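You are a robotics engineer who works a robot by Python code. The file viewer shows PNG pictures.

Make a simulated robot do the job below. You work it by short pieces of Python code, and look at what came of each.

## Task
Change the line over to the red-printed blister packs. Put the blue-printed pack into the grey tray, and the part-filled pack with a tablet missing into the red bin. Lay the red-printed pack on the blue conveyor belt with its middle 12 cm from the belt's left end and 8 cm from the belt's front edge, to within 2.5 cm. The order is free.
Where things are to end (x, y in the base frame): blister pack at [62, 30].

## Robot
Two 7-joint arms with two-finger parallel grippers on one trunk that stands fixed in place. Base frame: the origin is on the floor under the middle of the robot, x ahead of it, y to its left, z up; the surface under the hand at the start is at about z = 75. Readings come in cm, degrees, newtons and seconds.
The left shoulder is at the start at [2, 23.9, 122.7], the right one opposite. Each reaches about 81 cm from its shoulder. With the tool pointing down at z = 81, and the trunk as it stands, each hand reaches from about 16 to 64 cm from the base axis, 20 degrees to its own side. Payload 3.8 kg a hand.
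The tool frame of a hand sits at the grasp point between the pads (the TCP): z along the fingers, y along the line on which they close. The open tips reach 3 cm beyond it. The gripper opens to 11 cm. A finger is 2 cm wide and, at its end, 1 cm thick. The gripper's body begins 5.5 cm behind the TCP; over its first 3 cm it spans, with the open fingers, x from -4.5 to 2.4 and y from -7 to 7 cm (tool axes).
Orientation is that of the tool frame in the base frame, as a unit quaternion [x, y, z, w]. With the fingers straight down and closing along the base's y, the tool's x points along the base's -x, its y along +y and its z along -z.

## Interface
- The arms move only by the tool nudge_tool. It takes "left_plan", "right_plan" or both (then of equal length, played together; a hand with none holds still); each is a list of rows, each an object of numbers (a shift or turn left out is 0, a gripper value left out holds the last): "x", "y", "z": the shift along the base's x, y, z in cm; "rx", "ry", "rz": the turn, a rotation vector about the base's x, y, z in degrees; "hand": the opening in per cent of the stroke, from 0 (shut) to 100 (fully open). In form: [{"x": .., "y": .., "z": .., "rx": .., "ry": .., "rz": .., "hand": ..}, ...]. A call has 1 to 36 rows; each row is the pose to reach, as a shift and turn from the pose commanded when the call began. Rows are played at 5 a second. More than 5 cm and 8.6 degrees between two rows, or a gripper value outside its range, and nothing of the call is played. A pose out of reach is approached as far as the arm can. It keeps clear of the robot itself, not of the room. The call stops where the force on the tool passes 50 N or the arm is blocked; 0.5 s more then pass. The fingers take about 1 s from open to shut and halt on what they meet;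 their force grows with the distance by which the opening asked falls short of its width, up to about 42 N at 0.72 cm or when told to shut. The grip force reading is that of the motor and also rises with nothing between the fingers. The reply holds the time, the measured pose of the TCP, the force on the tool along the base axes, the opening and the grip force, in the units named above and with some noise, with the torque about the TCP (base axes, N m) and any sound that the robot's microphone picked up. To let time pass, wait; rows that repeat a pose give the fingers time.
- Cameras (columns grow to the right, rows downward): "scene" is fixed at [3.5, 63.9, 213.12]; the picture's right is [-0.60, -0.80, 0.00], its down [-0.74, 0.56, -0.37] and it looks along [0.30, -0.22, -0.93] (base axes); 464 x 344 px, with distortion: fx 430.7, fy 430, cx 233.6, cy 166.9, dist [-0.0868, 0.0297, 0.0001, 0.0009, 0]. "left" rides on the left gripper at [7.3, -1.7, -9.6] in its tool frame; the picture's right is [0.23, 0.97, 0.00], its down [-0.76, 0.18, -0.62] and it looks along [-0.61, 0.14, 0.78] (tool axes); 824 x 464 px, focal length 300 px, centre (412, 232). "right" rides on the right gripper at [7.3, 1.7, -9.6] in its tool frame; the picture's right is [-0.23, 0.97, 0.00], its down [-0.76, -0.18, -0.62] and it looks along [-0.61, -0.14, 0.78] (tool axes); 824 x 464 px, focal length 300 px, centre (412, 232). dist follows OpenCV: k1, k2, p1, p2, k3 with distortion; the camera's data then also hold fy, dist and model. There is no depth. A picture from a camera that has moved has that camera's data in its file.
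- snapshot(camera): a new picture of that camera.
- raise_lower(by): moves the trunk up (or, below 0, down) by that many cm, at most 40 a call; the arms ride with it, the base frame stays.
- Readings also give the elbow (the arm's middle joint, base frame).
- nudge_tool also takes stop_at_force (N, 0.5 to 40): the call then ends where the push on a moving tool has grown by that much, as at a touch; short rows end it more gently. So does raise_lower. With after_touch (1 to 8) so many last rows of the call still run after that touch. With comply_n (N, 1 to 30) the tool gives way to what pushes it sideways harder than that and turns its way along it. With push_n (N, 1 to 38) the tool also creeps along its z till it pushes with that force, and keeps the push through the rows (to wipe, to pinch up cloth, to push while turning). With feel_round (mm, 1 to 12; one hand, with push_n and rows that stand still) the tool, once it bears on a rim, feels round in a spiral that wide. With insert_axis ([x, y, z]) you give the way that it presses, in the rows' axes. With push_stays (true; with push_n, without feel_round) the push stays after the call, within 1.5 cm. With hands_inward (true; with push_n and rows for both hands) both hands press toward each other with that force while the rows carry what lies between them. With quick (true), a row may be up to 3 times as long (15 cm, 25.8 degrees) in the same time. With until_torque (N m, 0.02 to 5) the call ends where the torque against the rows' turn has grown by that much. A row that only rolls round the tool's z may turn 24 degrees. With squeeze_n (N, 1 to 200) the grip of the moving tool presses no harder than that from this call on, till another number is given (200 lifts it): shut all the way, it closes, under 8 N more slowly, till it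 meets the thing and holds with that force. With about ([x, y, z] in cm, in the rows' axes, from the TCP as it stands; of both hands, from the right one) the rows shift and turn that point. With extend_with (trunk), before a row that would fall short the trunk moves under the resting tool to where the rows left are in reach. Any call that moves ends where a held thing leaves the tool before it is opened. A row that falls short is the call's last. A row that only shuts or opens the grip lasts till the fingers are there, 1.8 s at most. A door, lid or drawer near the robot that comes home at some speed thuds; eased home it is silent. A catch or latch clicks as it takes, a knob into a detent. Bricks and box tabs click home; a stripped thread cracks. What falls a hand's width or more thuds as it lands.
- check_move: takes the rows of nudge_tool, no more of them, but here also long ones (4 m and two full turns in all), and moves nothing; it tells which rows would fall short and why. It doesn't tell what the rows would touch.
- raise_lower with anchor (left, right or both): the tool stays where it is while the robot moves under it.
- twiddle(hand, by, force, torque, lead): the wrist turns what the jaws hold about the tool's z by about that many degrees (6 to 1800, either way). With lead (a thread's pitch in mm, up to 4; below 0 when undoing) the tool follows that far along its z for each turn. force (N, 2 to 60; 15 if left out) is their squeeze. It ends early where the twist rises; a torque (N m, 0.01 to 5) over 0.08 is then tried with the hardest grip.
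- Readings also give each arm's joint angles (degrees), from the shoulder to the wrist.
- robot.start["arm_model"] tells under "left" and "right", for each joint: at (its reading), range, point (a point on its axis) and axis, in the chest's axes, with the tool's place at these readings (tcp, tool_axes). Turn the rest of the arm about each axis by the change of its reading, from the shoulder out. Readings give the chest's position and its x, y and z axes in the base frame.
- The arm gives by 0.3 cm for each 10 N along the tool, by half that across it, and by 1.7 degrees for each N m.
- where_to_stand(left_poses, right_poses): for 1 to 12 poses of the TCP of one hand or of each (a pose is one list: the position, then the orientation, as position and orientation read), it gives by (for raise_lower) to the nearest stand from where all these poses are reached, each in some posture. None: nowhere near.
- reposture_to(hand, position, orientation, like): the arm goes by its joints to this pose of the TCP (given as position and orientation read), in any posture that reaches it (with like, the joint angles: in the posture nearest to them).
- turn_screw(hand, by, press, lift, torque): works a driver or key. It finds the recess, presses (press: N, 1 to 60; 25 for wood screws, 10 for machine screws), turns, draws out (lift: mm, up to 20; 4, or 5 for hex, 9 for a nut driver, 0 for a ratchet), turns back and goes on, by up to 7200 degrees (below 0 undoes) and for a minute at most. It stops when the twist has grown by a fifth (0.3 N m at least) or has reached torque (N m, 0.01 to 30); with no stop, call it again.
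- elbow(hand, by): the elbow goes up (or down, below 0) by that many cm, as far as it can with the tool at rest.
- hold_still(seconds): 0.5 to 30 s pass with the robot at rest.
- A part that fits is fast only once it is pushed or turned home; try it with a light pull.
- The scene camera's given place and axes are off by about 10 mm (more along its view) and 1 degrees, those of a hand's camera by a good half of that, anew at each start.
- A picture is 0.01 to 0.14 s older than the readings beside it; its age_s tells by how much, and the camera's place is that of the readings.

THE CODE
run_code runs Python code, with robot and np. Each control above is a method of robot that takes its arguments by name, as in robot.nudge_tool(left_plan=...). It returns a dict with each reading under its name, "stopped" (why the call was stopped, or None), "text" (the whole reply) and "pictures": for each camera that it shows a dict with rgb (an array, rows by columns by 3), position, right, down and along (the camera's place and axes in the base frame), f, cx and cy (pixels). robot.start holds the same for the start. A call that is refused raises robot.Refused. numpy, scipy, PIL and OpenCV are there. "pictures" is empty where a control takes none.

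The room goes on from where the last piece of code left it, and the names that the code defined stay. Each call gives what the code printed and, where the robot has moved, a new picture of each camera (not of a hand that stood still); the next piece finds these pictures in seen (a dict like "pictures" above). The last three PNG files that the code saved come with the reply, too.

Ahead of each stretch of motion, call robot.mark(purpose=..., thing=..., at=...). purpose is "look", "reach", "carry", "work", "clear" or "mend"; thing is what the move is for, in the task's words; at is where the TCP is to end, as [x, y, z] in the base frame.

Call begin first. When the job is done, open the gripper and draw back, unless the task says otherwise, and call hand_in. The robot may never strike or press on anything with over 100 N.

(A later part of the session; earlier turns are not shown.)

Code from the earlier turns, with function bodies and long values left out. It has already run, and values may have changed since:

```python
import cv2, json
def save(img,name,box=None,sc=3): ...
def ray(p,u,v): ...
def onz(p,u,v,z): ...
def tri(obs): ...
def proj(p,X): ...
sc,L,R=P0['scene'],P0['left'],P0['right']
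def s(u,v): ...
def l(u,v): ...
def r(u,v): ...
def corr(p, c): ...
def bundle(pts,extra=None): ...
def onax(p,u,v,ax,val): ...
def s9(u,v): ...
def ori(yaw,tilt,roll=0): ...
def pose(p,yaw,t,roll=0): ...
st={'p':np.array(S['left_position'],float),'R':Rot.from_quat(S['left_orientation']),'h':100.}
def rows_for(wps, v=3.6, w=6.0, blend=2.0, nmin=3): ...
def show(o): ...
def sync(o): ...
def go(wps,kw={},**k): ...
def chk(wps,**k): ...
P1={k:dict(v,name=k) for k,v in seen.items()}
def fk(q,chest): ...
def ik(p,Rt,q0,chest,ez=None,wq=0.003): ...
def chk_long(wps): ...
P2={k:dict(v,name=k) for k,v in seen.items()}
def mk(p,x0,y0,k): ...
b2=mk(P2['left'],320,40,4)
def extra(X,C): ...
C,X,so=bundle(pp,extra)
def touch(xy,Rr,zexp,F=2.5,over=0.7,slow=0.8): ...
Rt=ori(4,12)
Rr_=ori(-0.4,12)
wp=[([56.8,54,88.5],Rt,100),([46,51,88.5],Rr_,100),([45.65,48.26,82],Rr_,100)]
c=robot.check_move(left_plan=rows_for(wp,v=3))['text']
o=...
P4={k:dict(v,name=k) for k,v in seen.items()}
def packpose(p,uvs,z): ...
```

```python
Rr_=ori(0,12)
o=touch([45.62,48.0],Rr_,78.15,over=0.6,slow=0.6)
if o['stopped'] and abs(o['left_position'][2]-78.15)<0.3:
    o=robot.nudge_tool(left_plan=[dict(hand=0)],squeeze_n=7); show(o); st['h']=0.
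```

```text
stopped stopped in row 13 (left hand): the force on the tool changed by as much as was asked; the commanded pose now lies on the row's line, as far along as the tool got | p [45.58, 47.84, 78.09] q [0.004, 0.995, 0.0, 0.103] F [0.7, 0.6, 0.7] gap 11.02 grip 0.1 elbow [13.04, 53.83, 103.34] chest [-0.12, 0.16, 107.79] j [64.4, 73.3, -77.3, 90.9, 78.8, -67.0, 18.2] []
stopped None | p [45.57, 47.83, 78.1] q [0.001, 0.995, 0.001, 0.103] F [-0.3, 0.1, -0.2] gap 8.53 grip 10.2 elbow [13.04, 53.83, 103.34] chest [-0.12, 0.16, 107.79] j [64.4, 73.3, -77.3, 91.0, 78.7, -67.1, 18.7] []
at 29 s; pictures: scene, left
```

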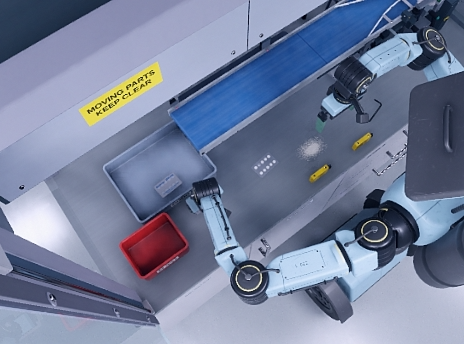

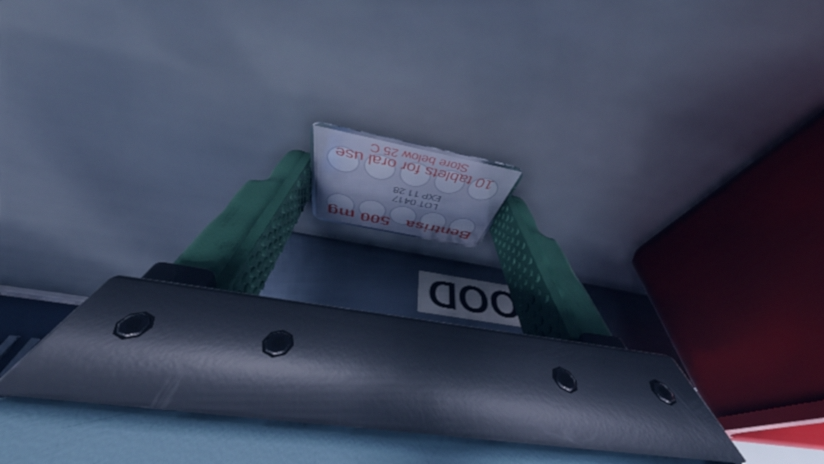

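```python
scC=corr(sc,C['scene'])
print('belt',[onz(scC,*s9(*uv),94.85).round(1) for uv in [(183,672),(440,995),(1345,385)]],[onz(corr(P2['left'],C['left']),*b2(*uv)[1:],94.6).round(1) for uv in [(388,818),(214,1072)]])
wp=[([45.0,47.8,88],Rr_,0),([45.5,45,103.5],Rr_,0),([61.45,30,103.5],Rr_,0),([61.45,30,100],Rr_,0)]
rows=rows_for(wp,blend=2.5)
c=robot.check_move(left_plan=rows)['text']; print(c)
if c.startswith('every'):
    robot.mark(purpose='carry',thing='red-printed pack',at=[61.45,30,98.0])
    o=go(wp,blend=2.5)
```

```text
belt [array([69.8, 42.2, 94.8]), array([54.2, 42.2, 94.8]), array([54. ,  2.6, 94.8])] [array([55.3, 42.1, 94.6]), array([70.3, 42.2, 94.6])]
every row is in reach
stopped None | p [61.5, 30.14, 100.23] q [-0.004, 0.995, 0.0, 0.103] F [0.0, 0.0, 0.6] gap 8.53 grip 10.8 elbow [30.48, 38.69, 109.95] chest [-0.12, 0.17, 107.76] j [92.2, 32.8, -70.4, 58.3, 75.3, -97.7, 23.5] []
at 33 s; pictures: scene, left
```

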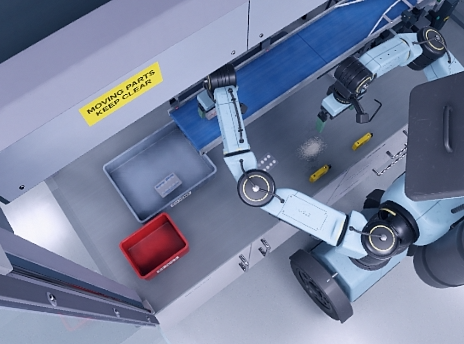

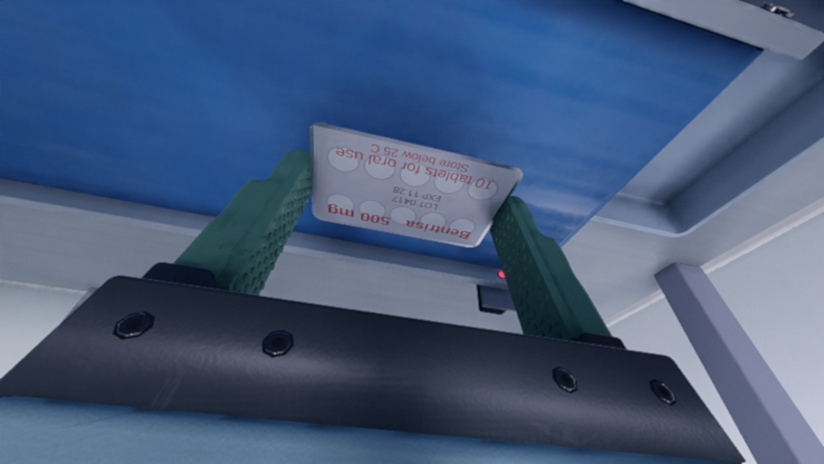

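```python
pc=corr(dict(seen['left']),C['left']); print([onz(pc,u,v,94.8).round(1) for u,v in [(764,50),(560,247)]])
packpose(seen['left'],[(311,121),(526,168),(475,249),(313,217)],97.7)
o=touch([61.45,30],Rr_,97.95,over=0.6,slow=0.5)
if o['stopped'] and abs(o['left_position'][2]-97.97)<0.35:
    robot.mark(purpose='clear',thing='red-printed pack',at=st['p'].round(1).tolist())
    o=robot.nudge_tool(left_plan=[dict(hand=100)]); show(o); st['h']=100.
save(P1['right']['rgb'],'a.png',box=(490,70,610,160),sc=10)
```

```text
[array([54.1, 41.6, 94.8]), array([66.5, 41.6, 94.8])]
mid [62.04 30.25 97.7 ] len 8.45 5.43 yaw -0.2 0.5
stopped stopped in row 10 (left hand): the force on the tool changed by as much as was asked; the commanded pose now lies on the row's line, as far along as the tool got | p [61.49, 30.21, 97.92] q [-0.004, 0.995, 0.0, 0.103] F [-0.1, 0.3, 1.8] gap 8.53 grip 10.1 elbow [30.21, 39.69, 108.48] chest [-0.12, 0.16, 107.76] j [89.5, 33.8, -70.3, 60.4, 74.6, -95.9, 24.4] []
stopped None | p [61.49, 30.2, 97.91] q [-0.004, 0.995, 0.0, 0.103] F [0.7, 1.0, -0.4] gap 11.01 grip 0.1 elbow [30.21, 39.69, 108.48] chest [-0.12, 0.16, 107.76] j [89.5, 33.9, -70.3, 60.4, 74.6, -95.9, 24.4] []
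at 36 s; pictures: scene, left, a.png
```

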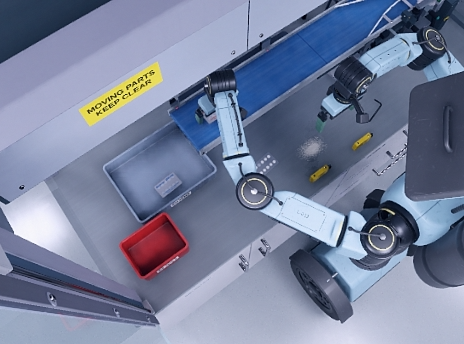

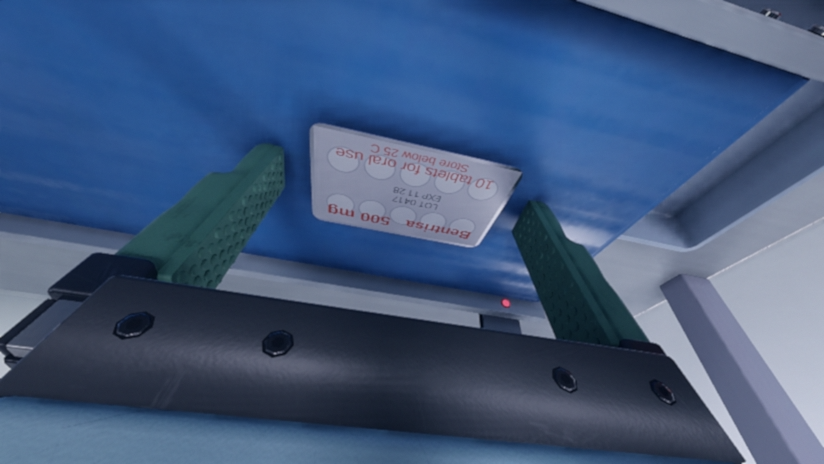

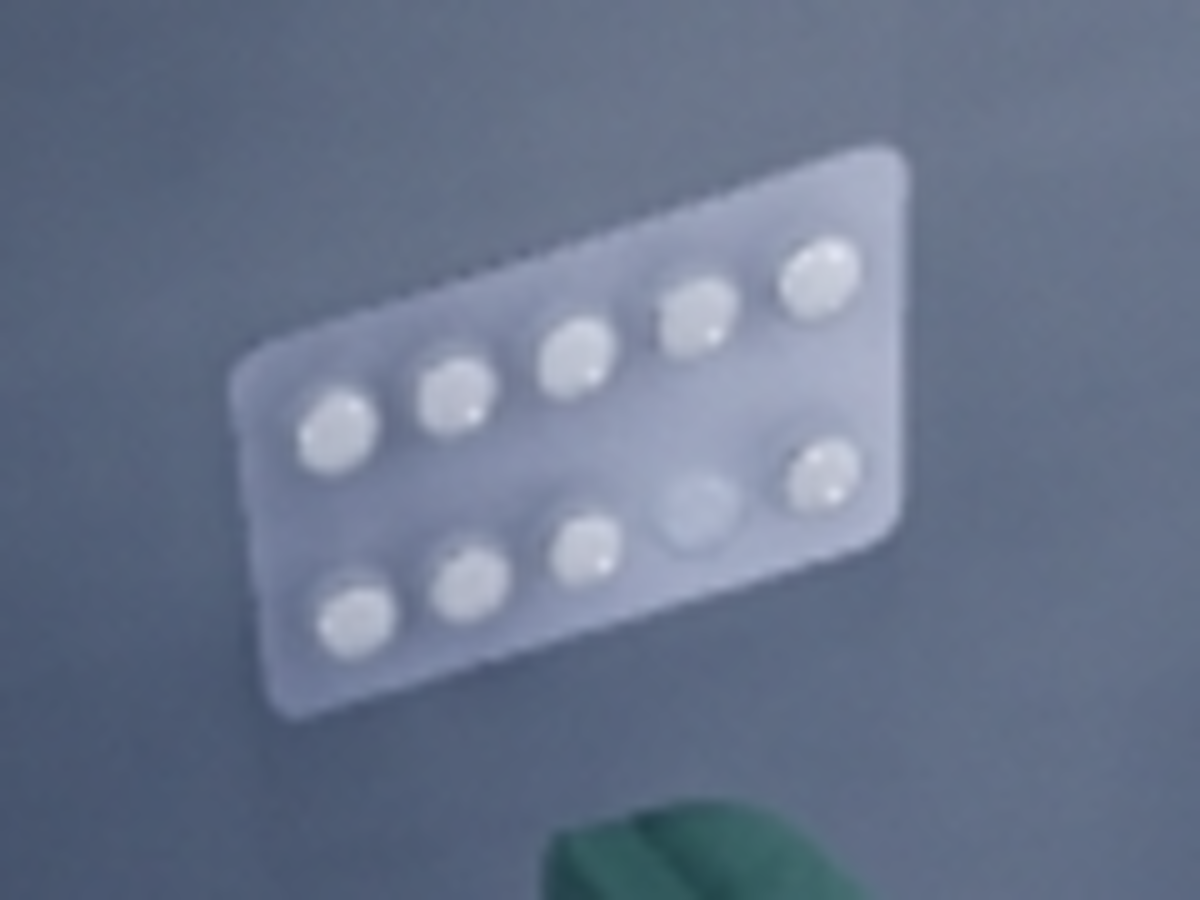

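```python
Rp=ori(6,0)
wp=[([61,30.2,103],Rr_,100),([44.3,27,103],ori(4,6),100),([44.05,23.35,86],Rp,100),([44.05,23.35,81.3],Rp,100)]
c=robot.check_move(left_plan=rows_for(wp,blend=2.2))['text']; print(c)
if c.startswith('every'):
    robot.mark(purpose='reach',thing='part-filled pack',at=[44.05,23.35,78.0])
    o=go(wp,blend=2.2)
```

```text
every row is in reach
stopped None | p [44.07, 23.41, 81.14] q [-0.048, 0.999, -0.001, 0.003] F [0.5, -0.2, 0.2] gap 11.01 grip 0.1 elbow [24.7, 46.25, 102.52] chest [-0.0, -0.03, 107.67] j [76.8, 48.9, -86.1, 104.5, 80.0, -86.1, 61.2] []
at 40 s; pictures: scene, left
```

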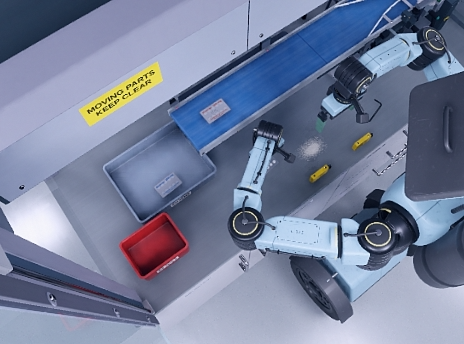

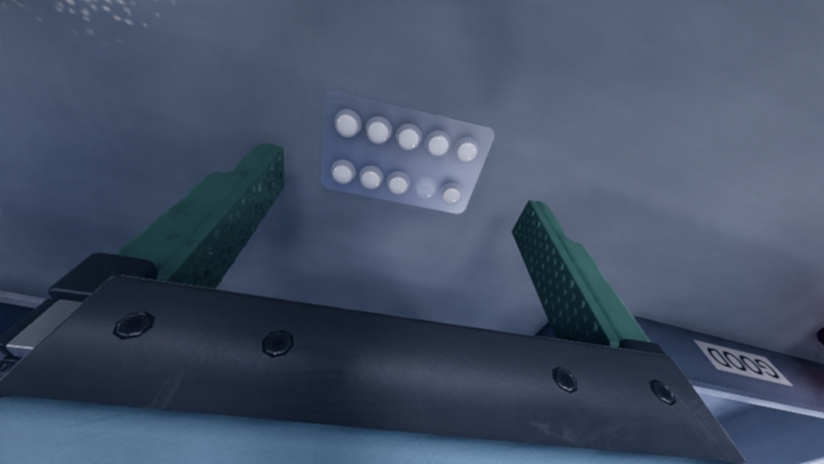

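```python
P5={k:dict(v,name=k) for k,v in seen.items()}
for z in (74.95,75.1,75.3): packpose(P5['left'],[(325,90),(497,128),(464,214.5),(319,187)],z)
save(P5['left']['rgb'],'a.png',box=(240,60,580,260),sc=4)
```

```text
mid [44.02 23.27 74.95] len 8.66 5.39 yaw 6.4 6.0
mid [43.95 23.25 75.1 ] len 8.57 5.34 yaw 6.4 6.0
mid [43.86 23.23 75.3 ] len 8.46 5.27 yaw 6.4 6.0
at 40 s; pictures: a.png
```

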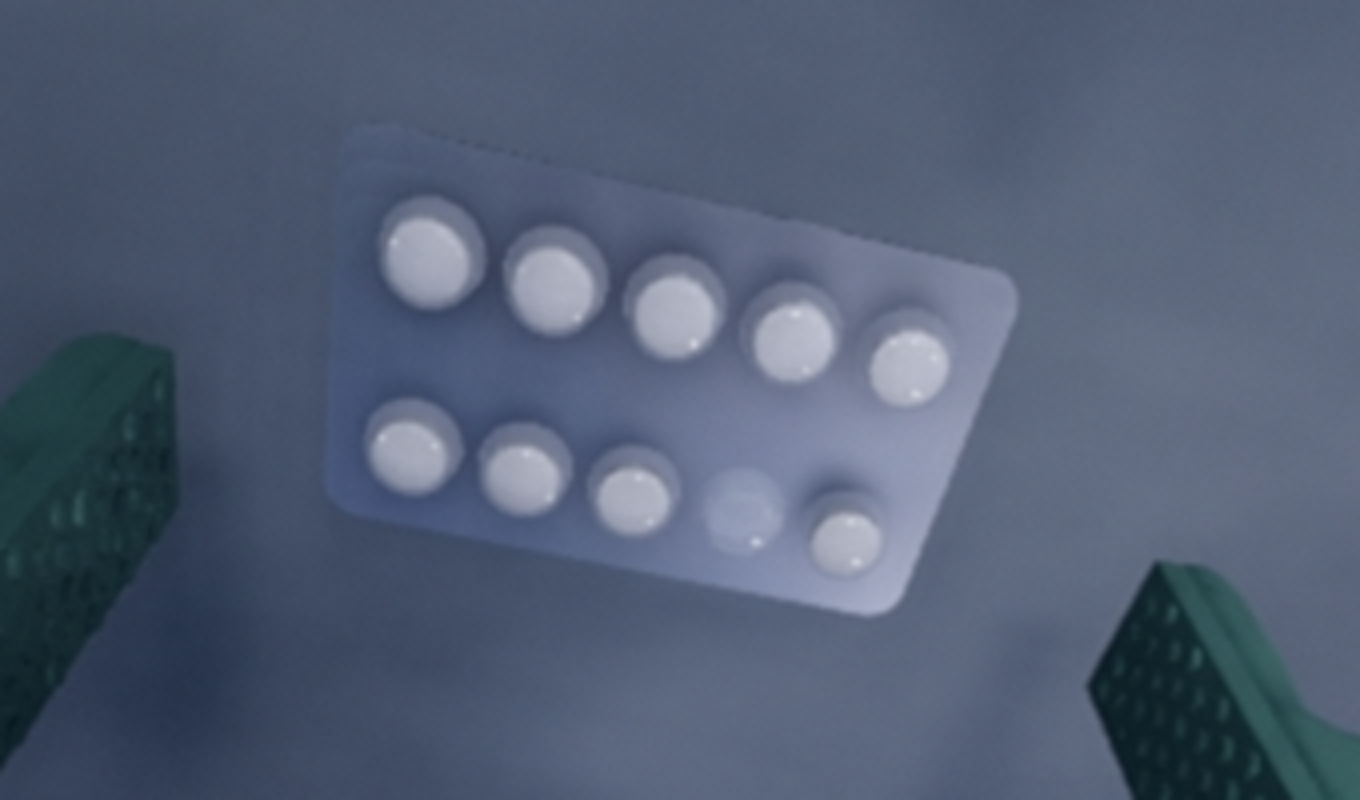

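```python
Rp=ori(6.3,0)
o=touch([43.95,23.25],Rp,78.05,over=0.6,slow=0.5)
if o['stopped'] and abs(o['left_position'][2]-77.97)<0.25:
    o=robot.nudge_tool(left_plan=[dict(hand=0)],squeeze_n=7); show(o); st['h']=0.
save(robot.snapshot(camera='left')['pictures']['left']['rgb'],'a.png',box=(240,80,580,280),sc=4)
```

```text
stopped stopped in row 13 (left hand): the force on the tool changed by as much as was asked; the commanded pose now lies on the row's line, as far along as the tool got | p [43.92, 23.04, 77.89] q [-0.053, 0.999, -0.001, 0.003] F [0.0, 0.3, 1.2] gap 11.01 grip 0.0 elbow [24.81, 45.76, 101.12] chest [-0.01, -0.04, 107.67] j [73.5, 48.0, -87.2, 103.3, 76.9, -83.2, 61.9] []
stopped None | p [43.91, 23.05, 77.89] q [-0.054, 0.999, -0.001, 0.002] F [0.0, -0.4, 0.0] gap 8.57 grip 10.2 elbow [24.81, 45.76, 101.12] chest [-0.0, -0.03, 107.67] j [73.5, 48.0, -87.2, 103.3, 76.9, -83.2, 62.0] []
at 45 s; pictures: scene, left, a.png
```

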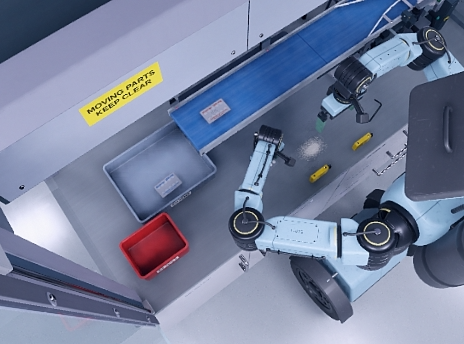

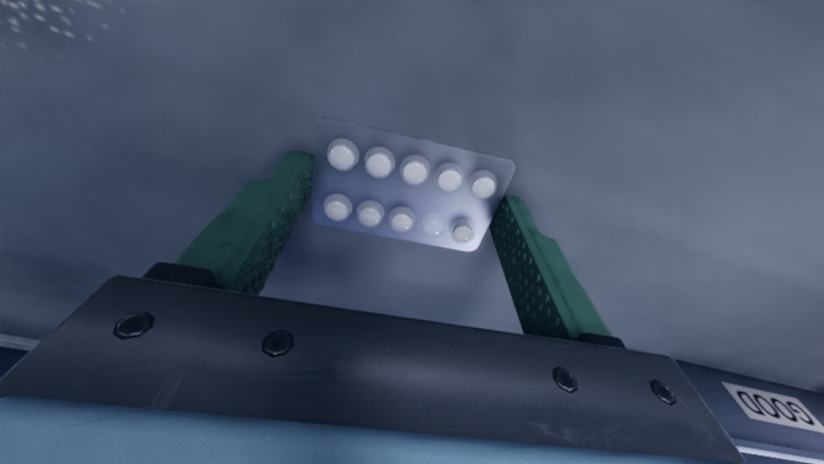

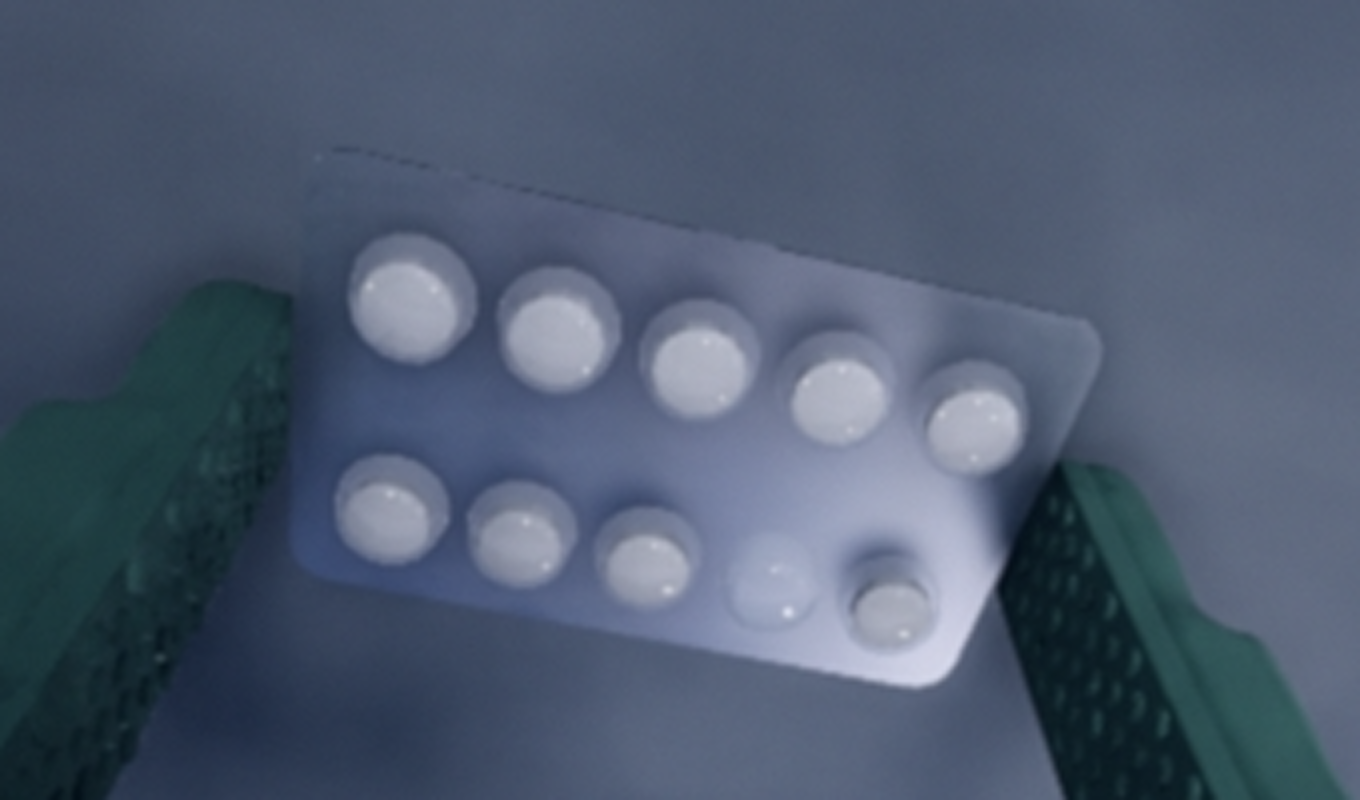

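```python
for Rn in (ori(0,0),ori(0,3,1),ori(0,5,3)):
    wp=[([43.6,23.3,83],Rp,0),([42,50,91],ori(2,0),0),([41.2,68.6,90],Rn,0)]
    c=robot.check_move(left_plan=rows_for(wp+[([41.2,68.6,78.2],Rn,0)],blend=2))['text']; print(c)
    if c.startswith('every'): break
if c.startswith('every'):
    robot.mark(purpose='carry',thing='part-filled pack',at=[41.2,68.6,78.6])
    o=go(wp,blend=2,v=3.2)
```

```text
every row is in reach
stopped None | p [41.3, 68.58, 90.4] q [0.001, 1.0, -0.001, 0.0] F [0.3, 0.5, 0.9] gap 8.57 grip 9.4 elbow [15.75, 53.28, 107.15] chest [-0.0, -0.03, 107.69] j [84.0, 69.8, -75.0, 44.6, 82.0, -95.1, -25.9] []
at 49 s; pictures: scene, left
```

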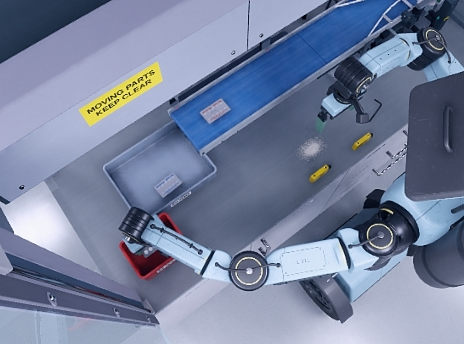

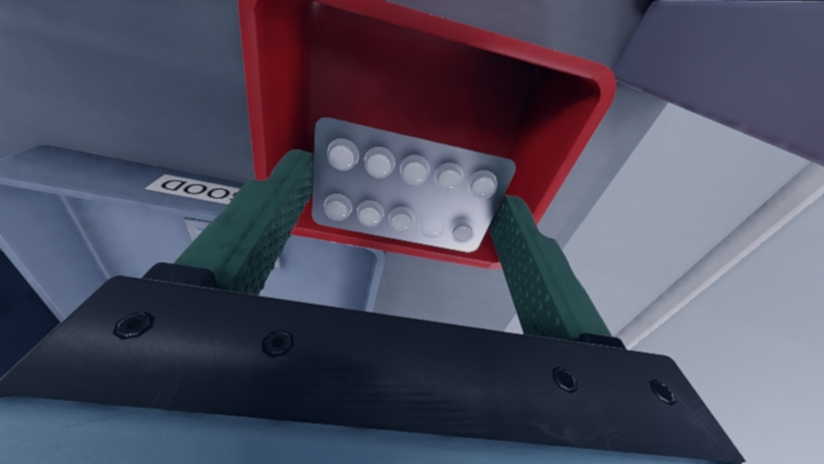

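```python
P6={k:dict(v,name=k) for k,v in seen.items()}
pc=corr(P6['left'],C['left'])
print(tri([(pc,612,72),(corr(P2['left'],C['left']),795,147),(corr(L,C['left']),*l(1280,280)[1:])]))
for z in (83.5,84,84.5):
    print(z,{k:onz(pc,*uv,z).round(1)[:2].tolist() for k,uv in {'in right':(261,100),'out right':(247,100),'in near':(450,39),'out near':(450,20),'in left':(567,150),'out left':(581,150),'in far':(400,245),'out far':(400,253)}.items()})
print({k:onz(pc,*uv,75.5).round(1)[:2].tolist() for k,uv in {'floor right':(311,80),'floor left':(530,115)}.items()})
```

```text
(array([34.93, 76.98, 83.91]), [0.14, 0.06, 0.2])
83.5 {'in right': [39.9, 60.9], 'out right': [40.1, 60.3], 'in near': [35.4, 69.3], 'out near': [34.7, 69.1], 'in left': [38.9, 77.1], 'out left': [38.7, 77.8], 'in far': [47.7, 69.6], 'out far': [48.4, 69.7]}
84 {'in right': [39.8, 61.2], 'out right': [39.9, 60.5], 'in near': [35.3, 69.2], 'out near': [34.7, 69.0], 'in left': [38.7, 76.8], 'out left': [38.5, 77.5], 'in far': [47.2, 69.5], 'out far': [47.9, 69.6]}
84.5 {'in right': [39.6, 61.4], 'out right': [39.7, 60.7], 'in near': [35.3, 69.2], 'out near': [34.7, 69.0], 'in left': [38.6, 76.5], 'out left': [38.4, 77.2], 'in far': [46.8, 69.4], 'out far': [47.5, 69.6]}
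{'floor right': [40.6, 61.3], 'floor left': [39.3, 77.7]}
at 49 s; pictures: none, as the robot has not moved
```

```python
robot.mark(purpose='carry',thing='part-filled pack',at=[40.9,69.0,78.6])
o=go([([40.9,69.0,81.3],Rn,0)],v=2)
if not o['stopped']:
    o=touch([40.9,69.0],Rn,78.6,over=0.7,slow=0.6)
```

```text
stopped None | p [40.99, 69.03, 81.54] q [0.0, 1.0, -0.001, 0.0] F [0.2, -0.3, 1.0] gap 8.57 grip 9.6 elbow [16.43, 52.99, 104.07] chest [-0.0, -0.03, 107.68] j [73.5, 68.2, -78.2, 41.1, 88.7, -83.2, -27.7] []
stopped stopped in row 14 (left hand): the force on the tool changed by as much as was asked; the commanded pose now lies on the row's line, as far along as the tool got | p [40.78, 69.0, 78.41] q [0.0, 1.0, 0.0, 0.0] F [0.1, -0.6, 0.1] gap 8.57 grip 10.2 elbow [16.57, 52.47, 102.59] chest [-0.0, -0.03, 107.68] j [69.3, 66.4, -77.5, 38.3, 90.2, -79.5, -29.1] []
at 54 s; pictures: scene, left
```

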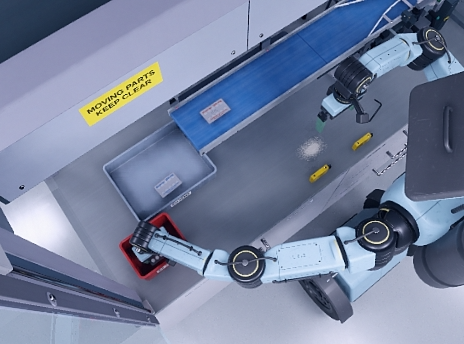

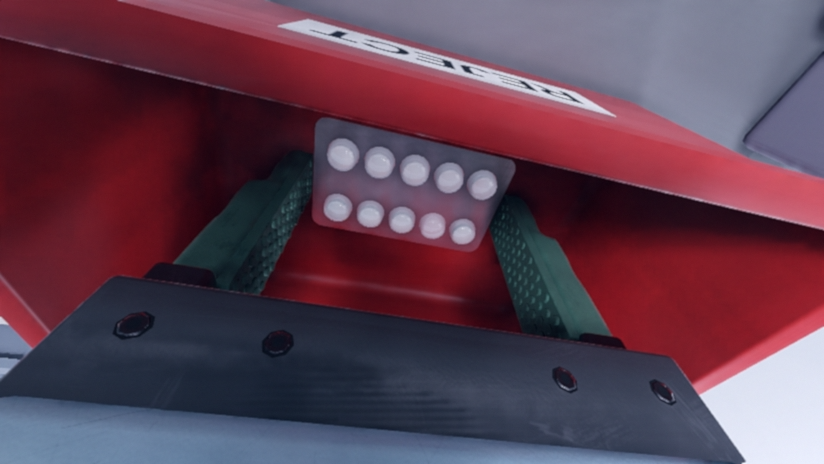

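```python
robot.mark(purpose='clear',thing='part-filled pack',at=[37,56,98])
o=robot.nudge_tool(left_plan=[dict(hand=92)]); show(o); st['h']=92.
wp=[([40.8,69,92],Rn,92),([37,56,98],Rn,100)]
c=robot.check_move(left_plan=rows_for(wp,v=3))['text']; print(c)
if c.startswith('every') and o['left_finger_gap']>9.6:
    o=go(wp,v=3)
```

```text
stopped None | p [40.79, 69.0, 78.41] q [0.0, 1.0, 0.0, 0.0] F [-1.0, 0.1, -0.2] gap 10.17 grip 0.2 elbow [16.57, 52.47, 102.59] chest [-0.0, -0.03, 107.68] j [69.3, 66.4, -77.6, 38.3, 90.2, -79.5, -29.0] []
every row is in reach
stopped None | p [37.02, 56.25, 97.97] q [-0.001, 1.0, 0.003, 0.0] F [0.6, -0.7, 0.3] gap 10.83 grip 0.1 elbow [8.51, 55.82, 108.25] chest [-0.01, -0.03, 107.68] j [84.6, 83.4, -67.4, 88.7, 88.6, -107.2, 5.0] []
at 57 s; pictures: scene, left
```

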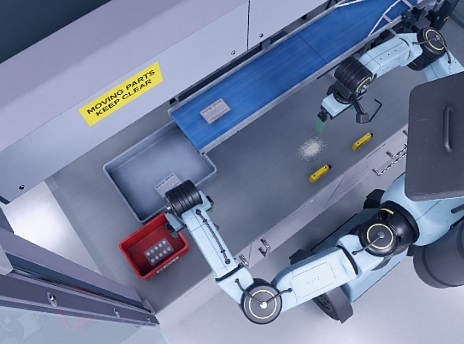

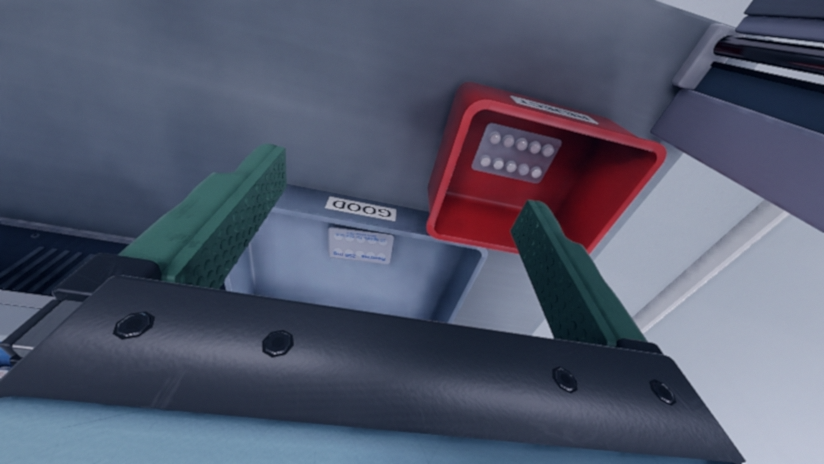

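```python
F=seen['scene']['rgb']
sub=F[92:130,195:236].astype(int); m=((sub[...,0]>95)&(sub[...,2]-sub[...,0]<65)).astype(np.uint8)
n,lab,stats,cen=cv2.connectedComponentsWithStats(m); k=1+np.argmax(stats[1:,4]); u,v=cen[k]+[195,92]
mid=onz(scC,u,v,95.35); print('red pack middle',mid.round(1),'from left end',round(42.2-mid[1],1),'from front edge',round(mid[0]-54.15,1),stats[k])
save(np.hstack([sc['rgb'][50:300,80:400],F[50:300,80:400]]),'a.png',sc=2.6)
```

```text
red pack middle [62.  30.4 95.4] from left end 11.8 from front edge 7.8 [  6   7  29  24 388]
at 57 s; pictures: a.png
```

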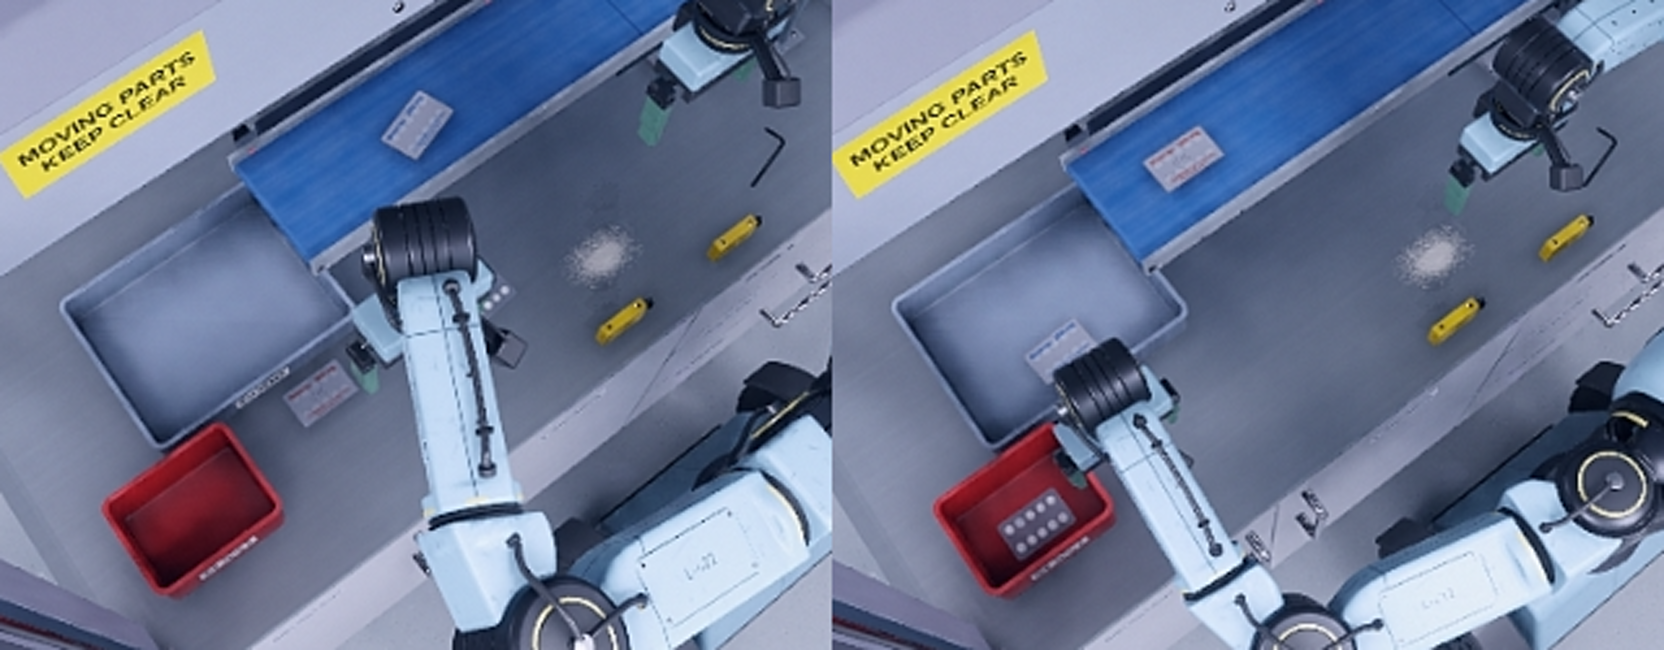

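Request:
hand_in()

```text
Handed in.
```

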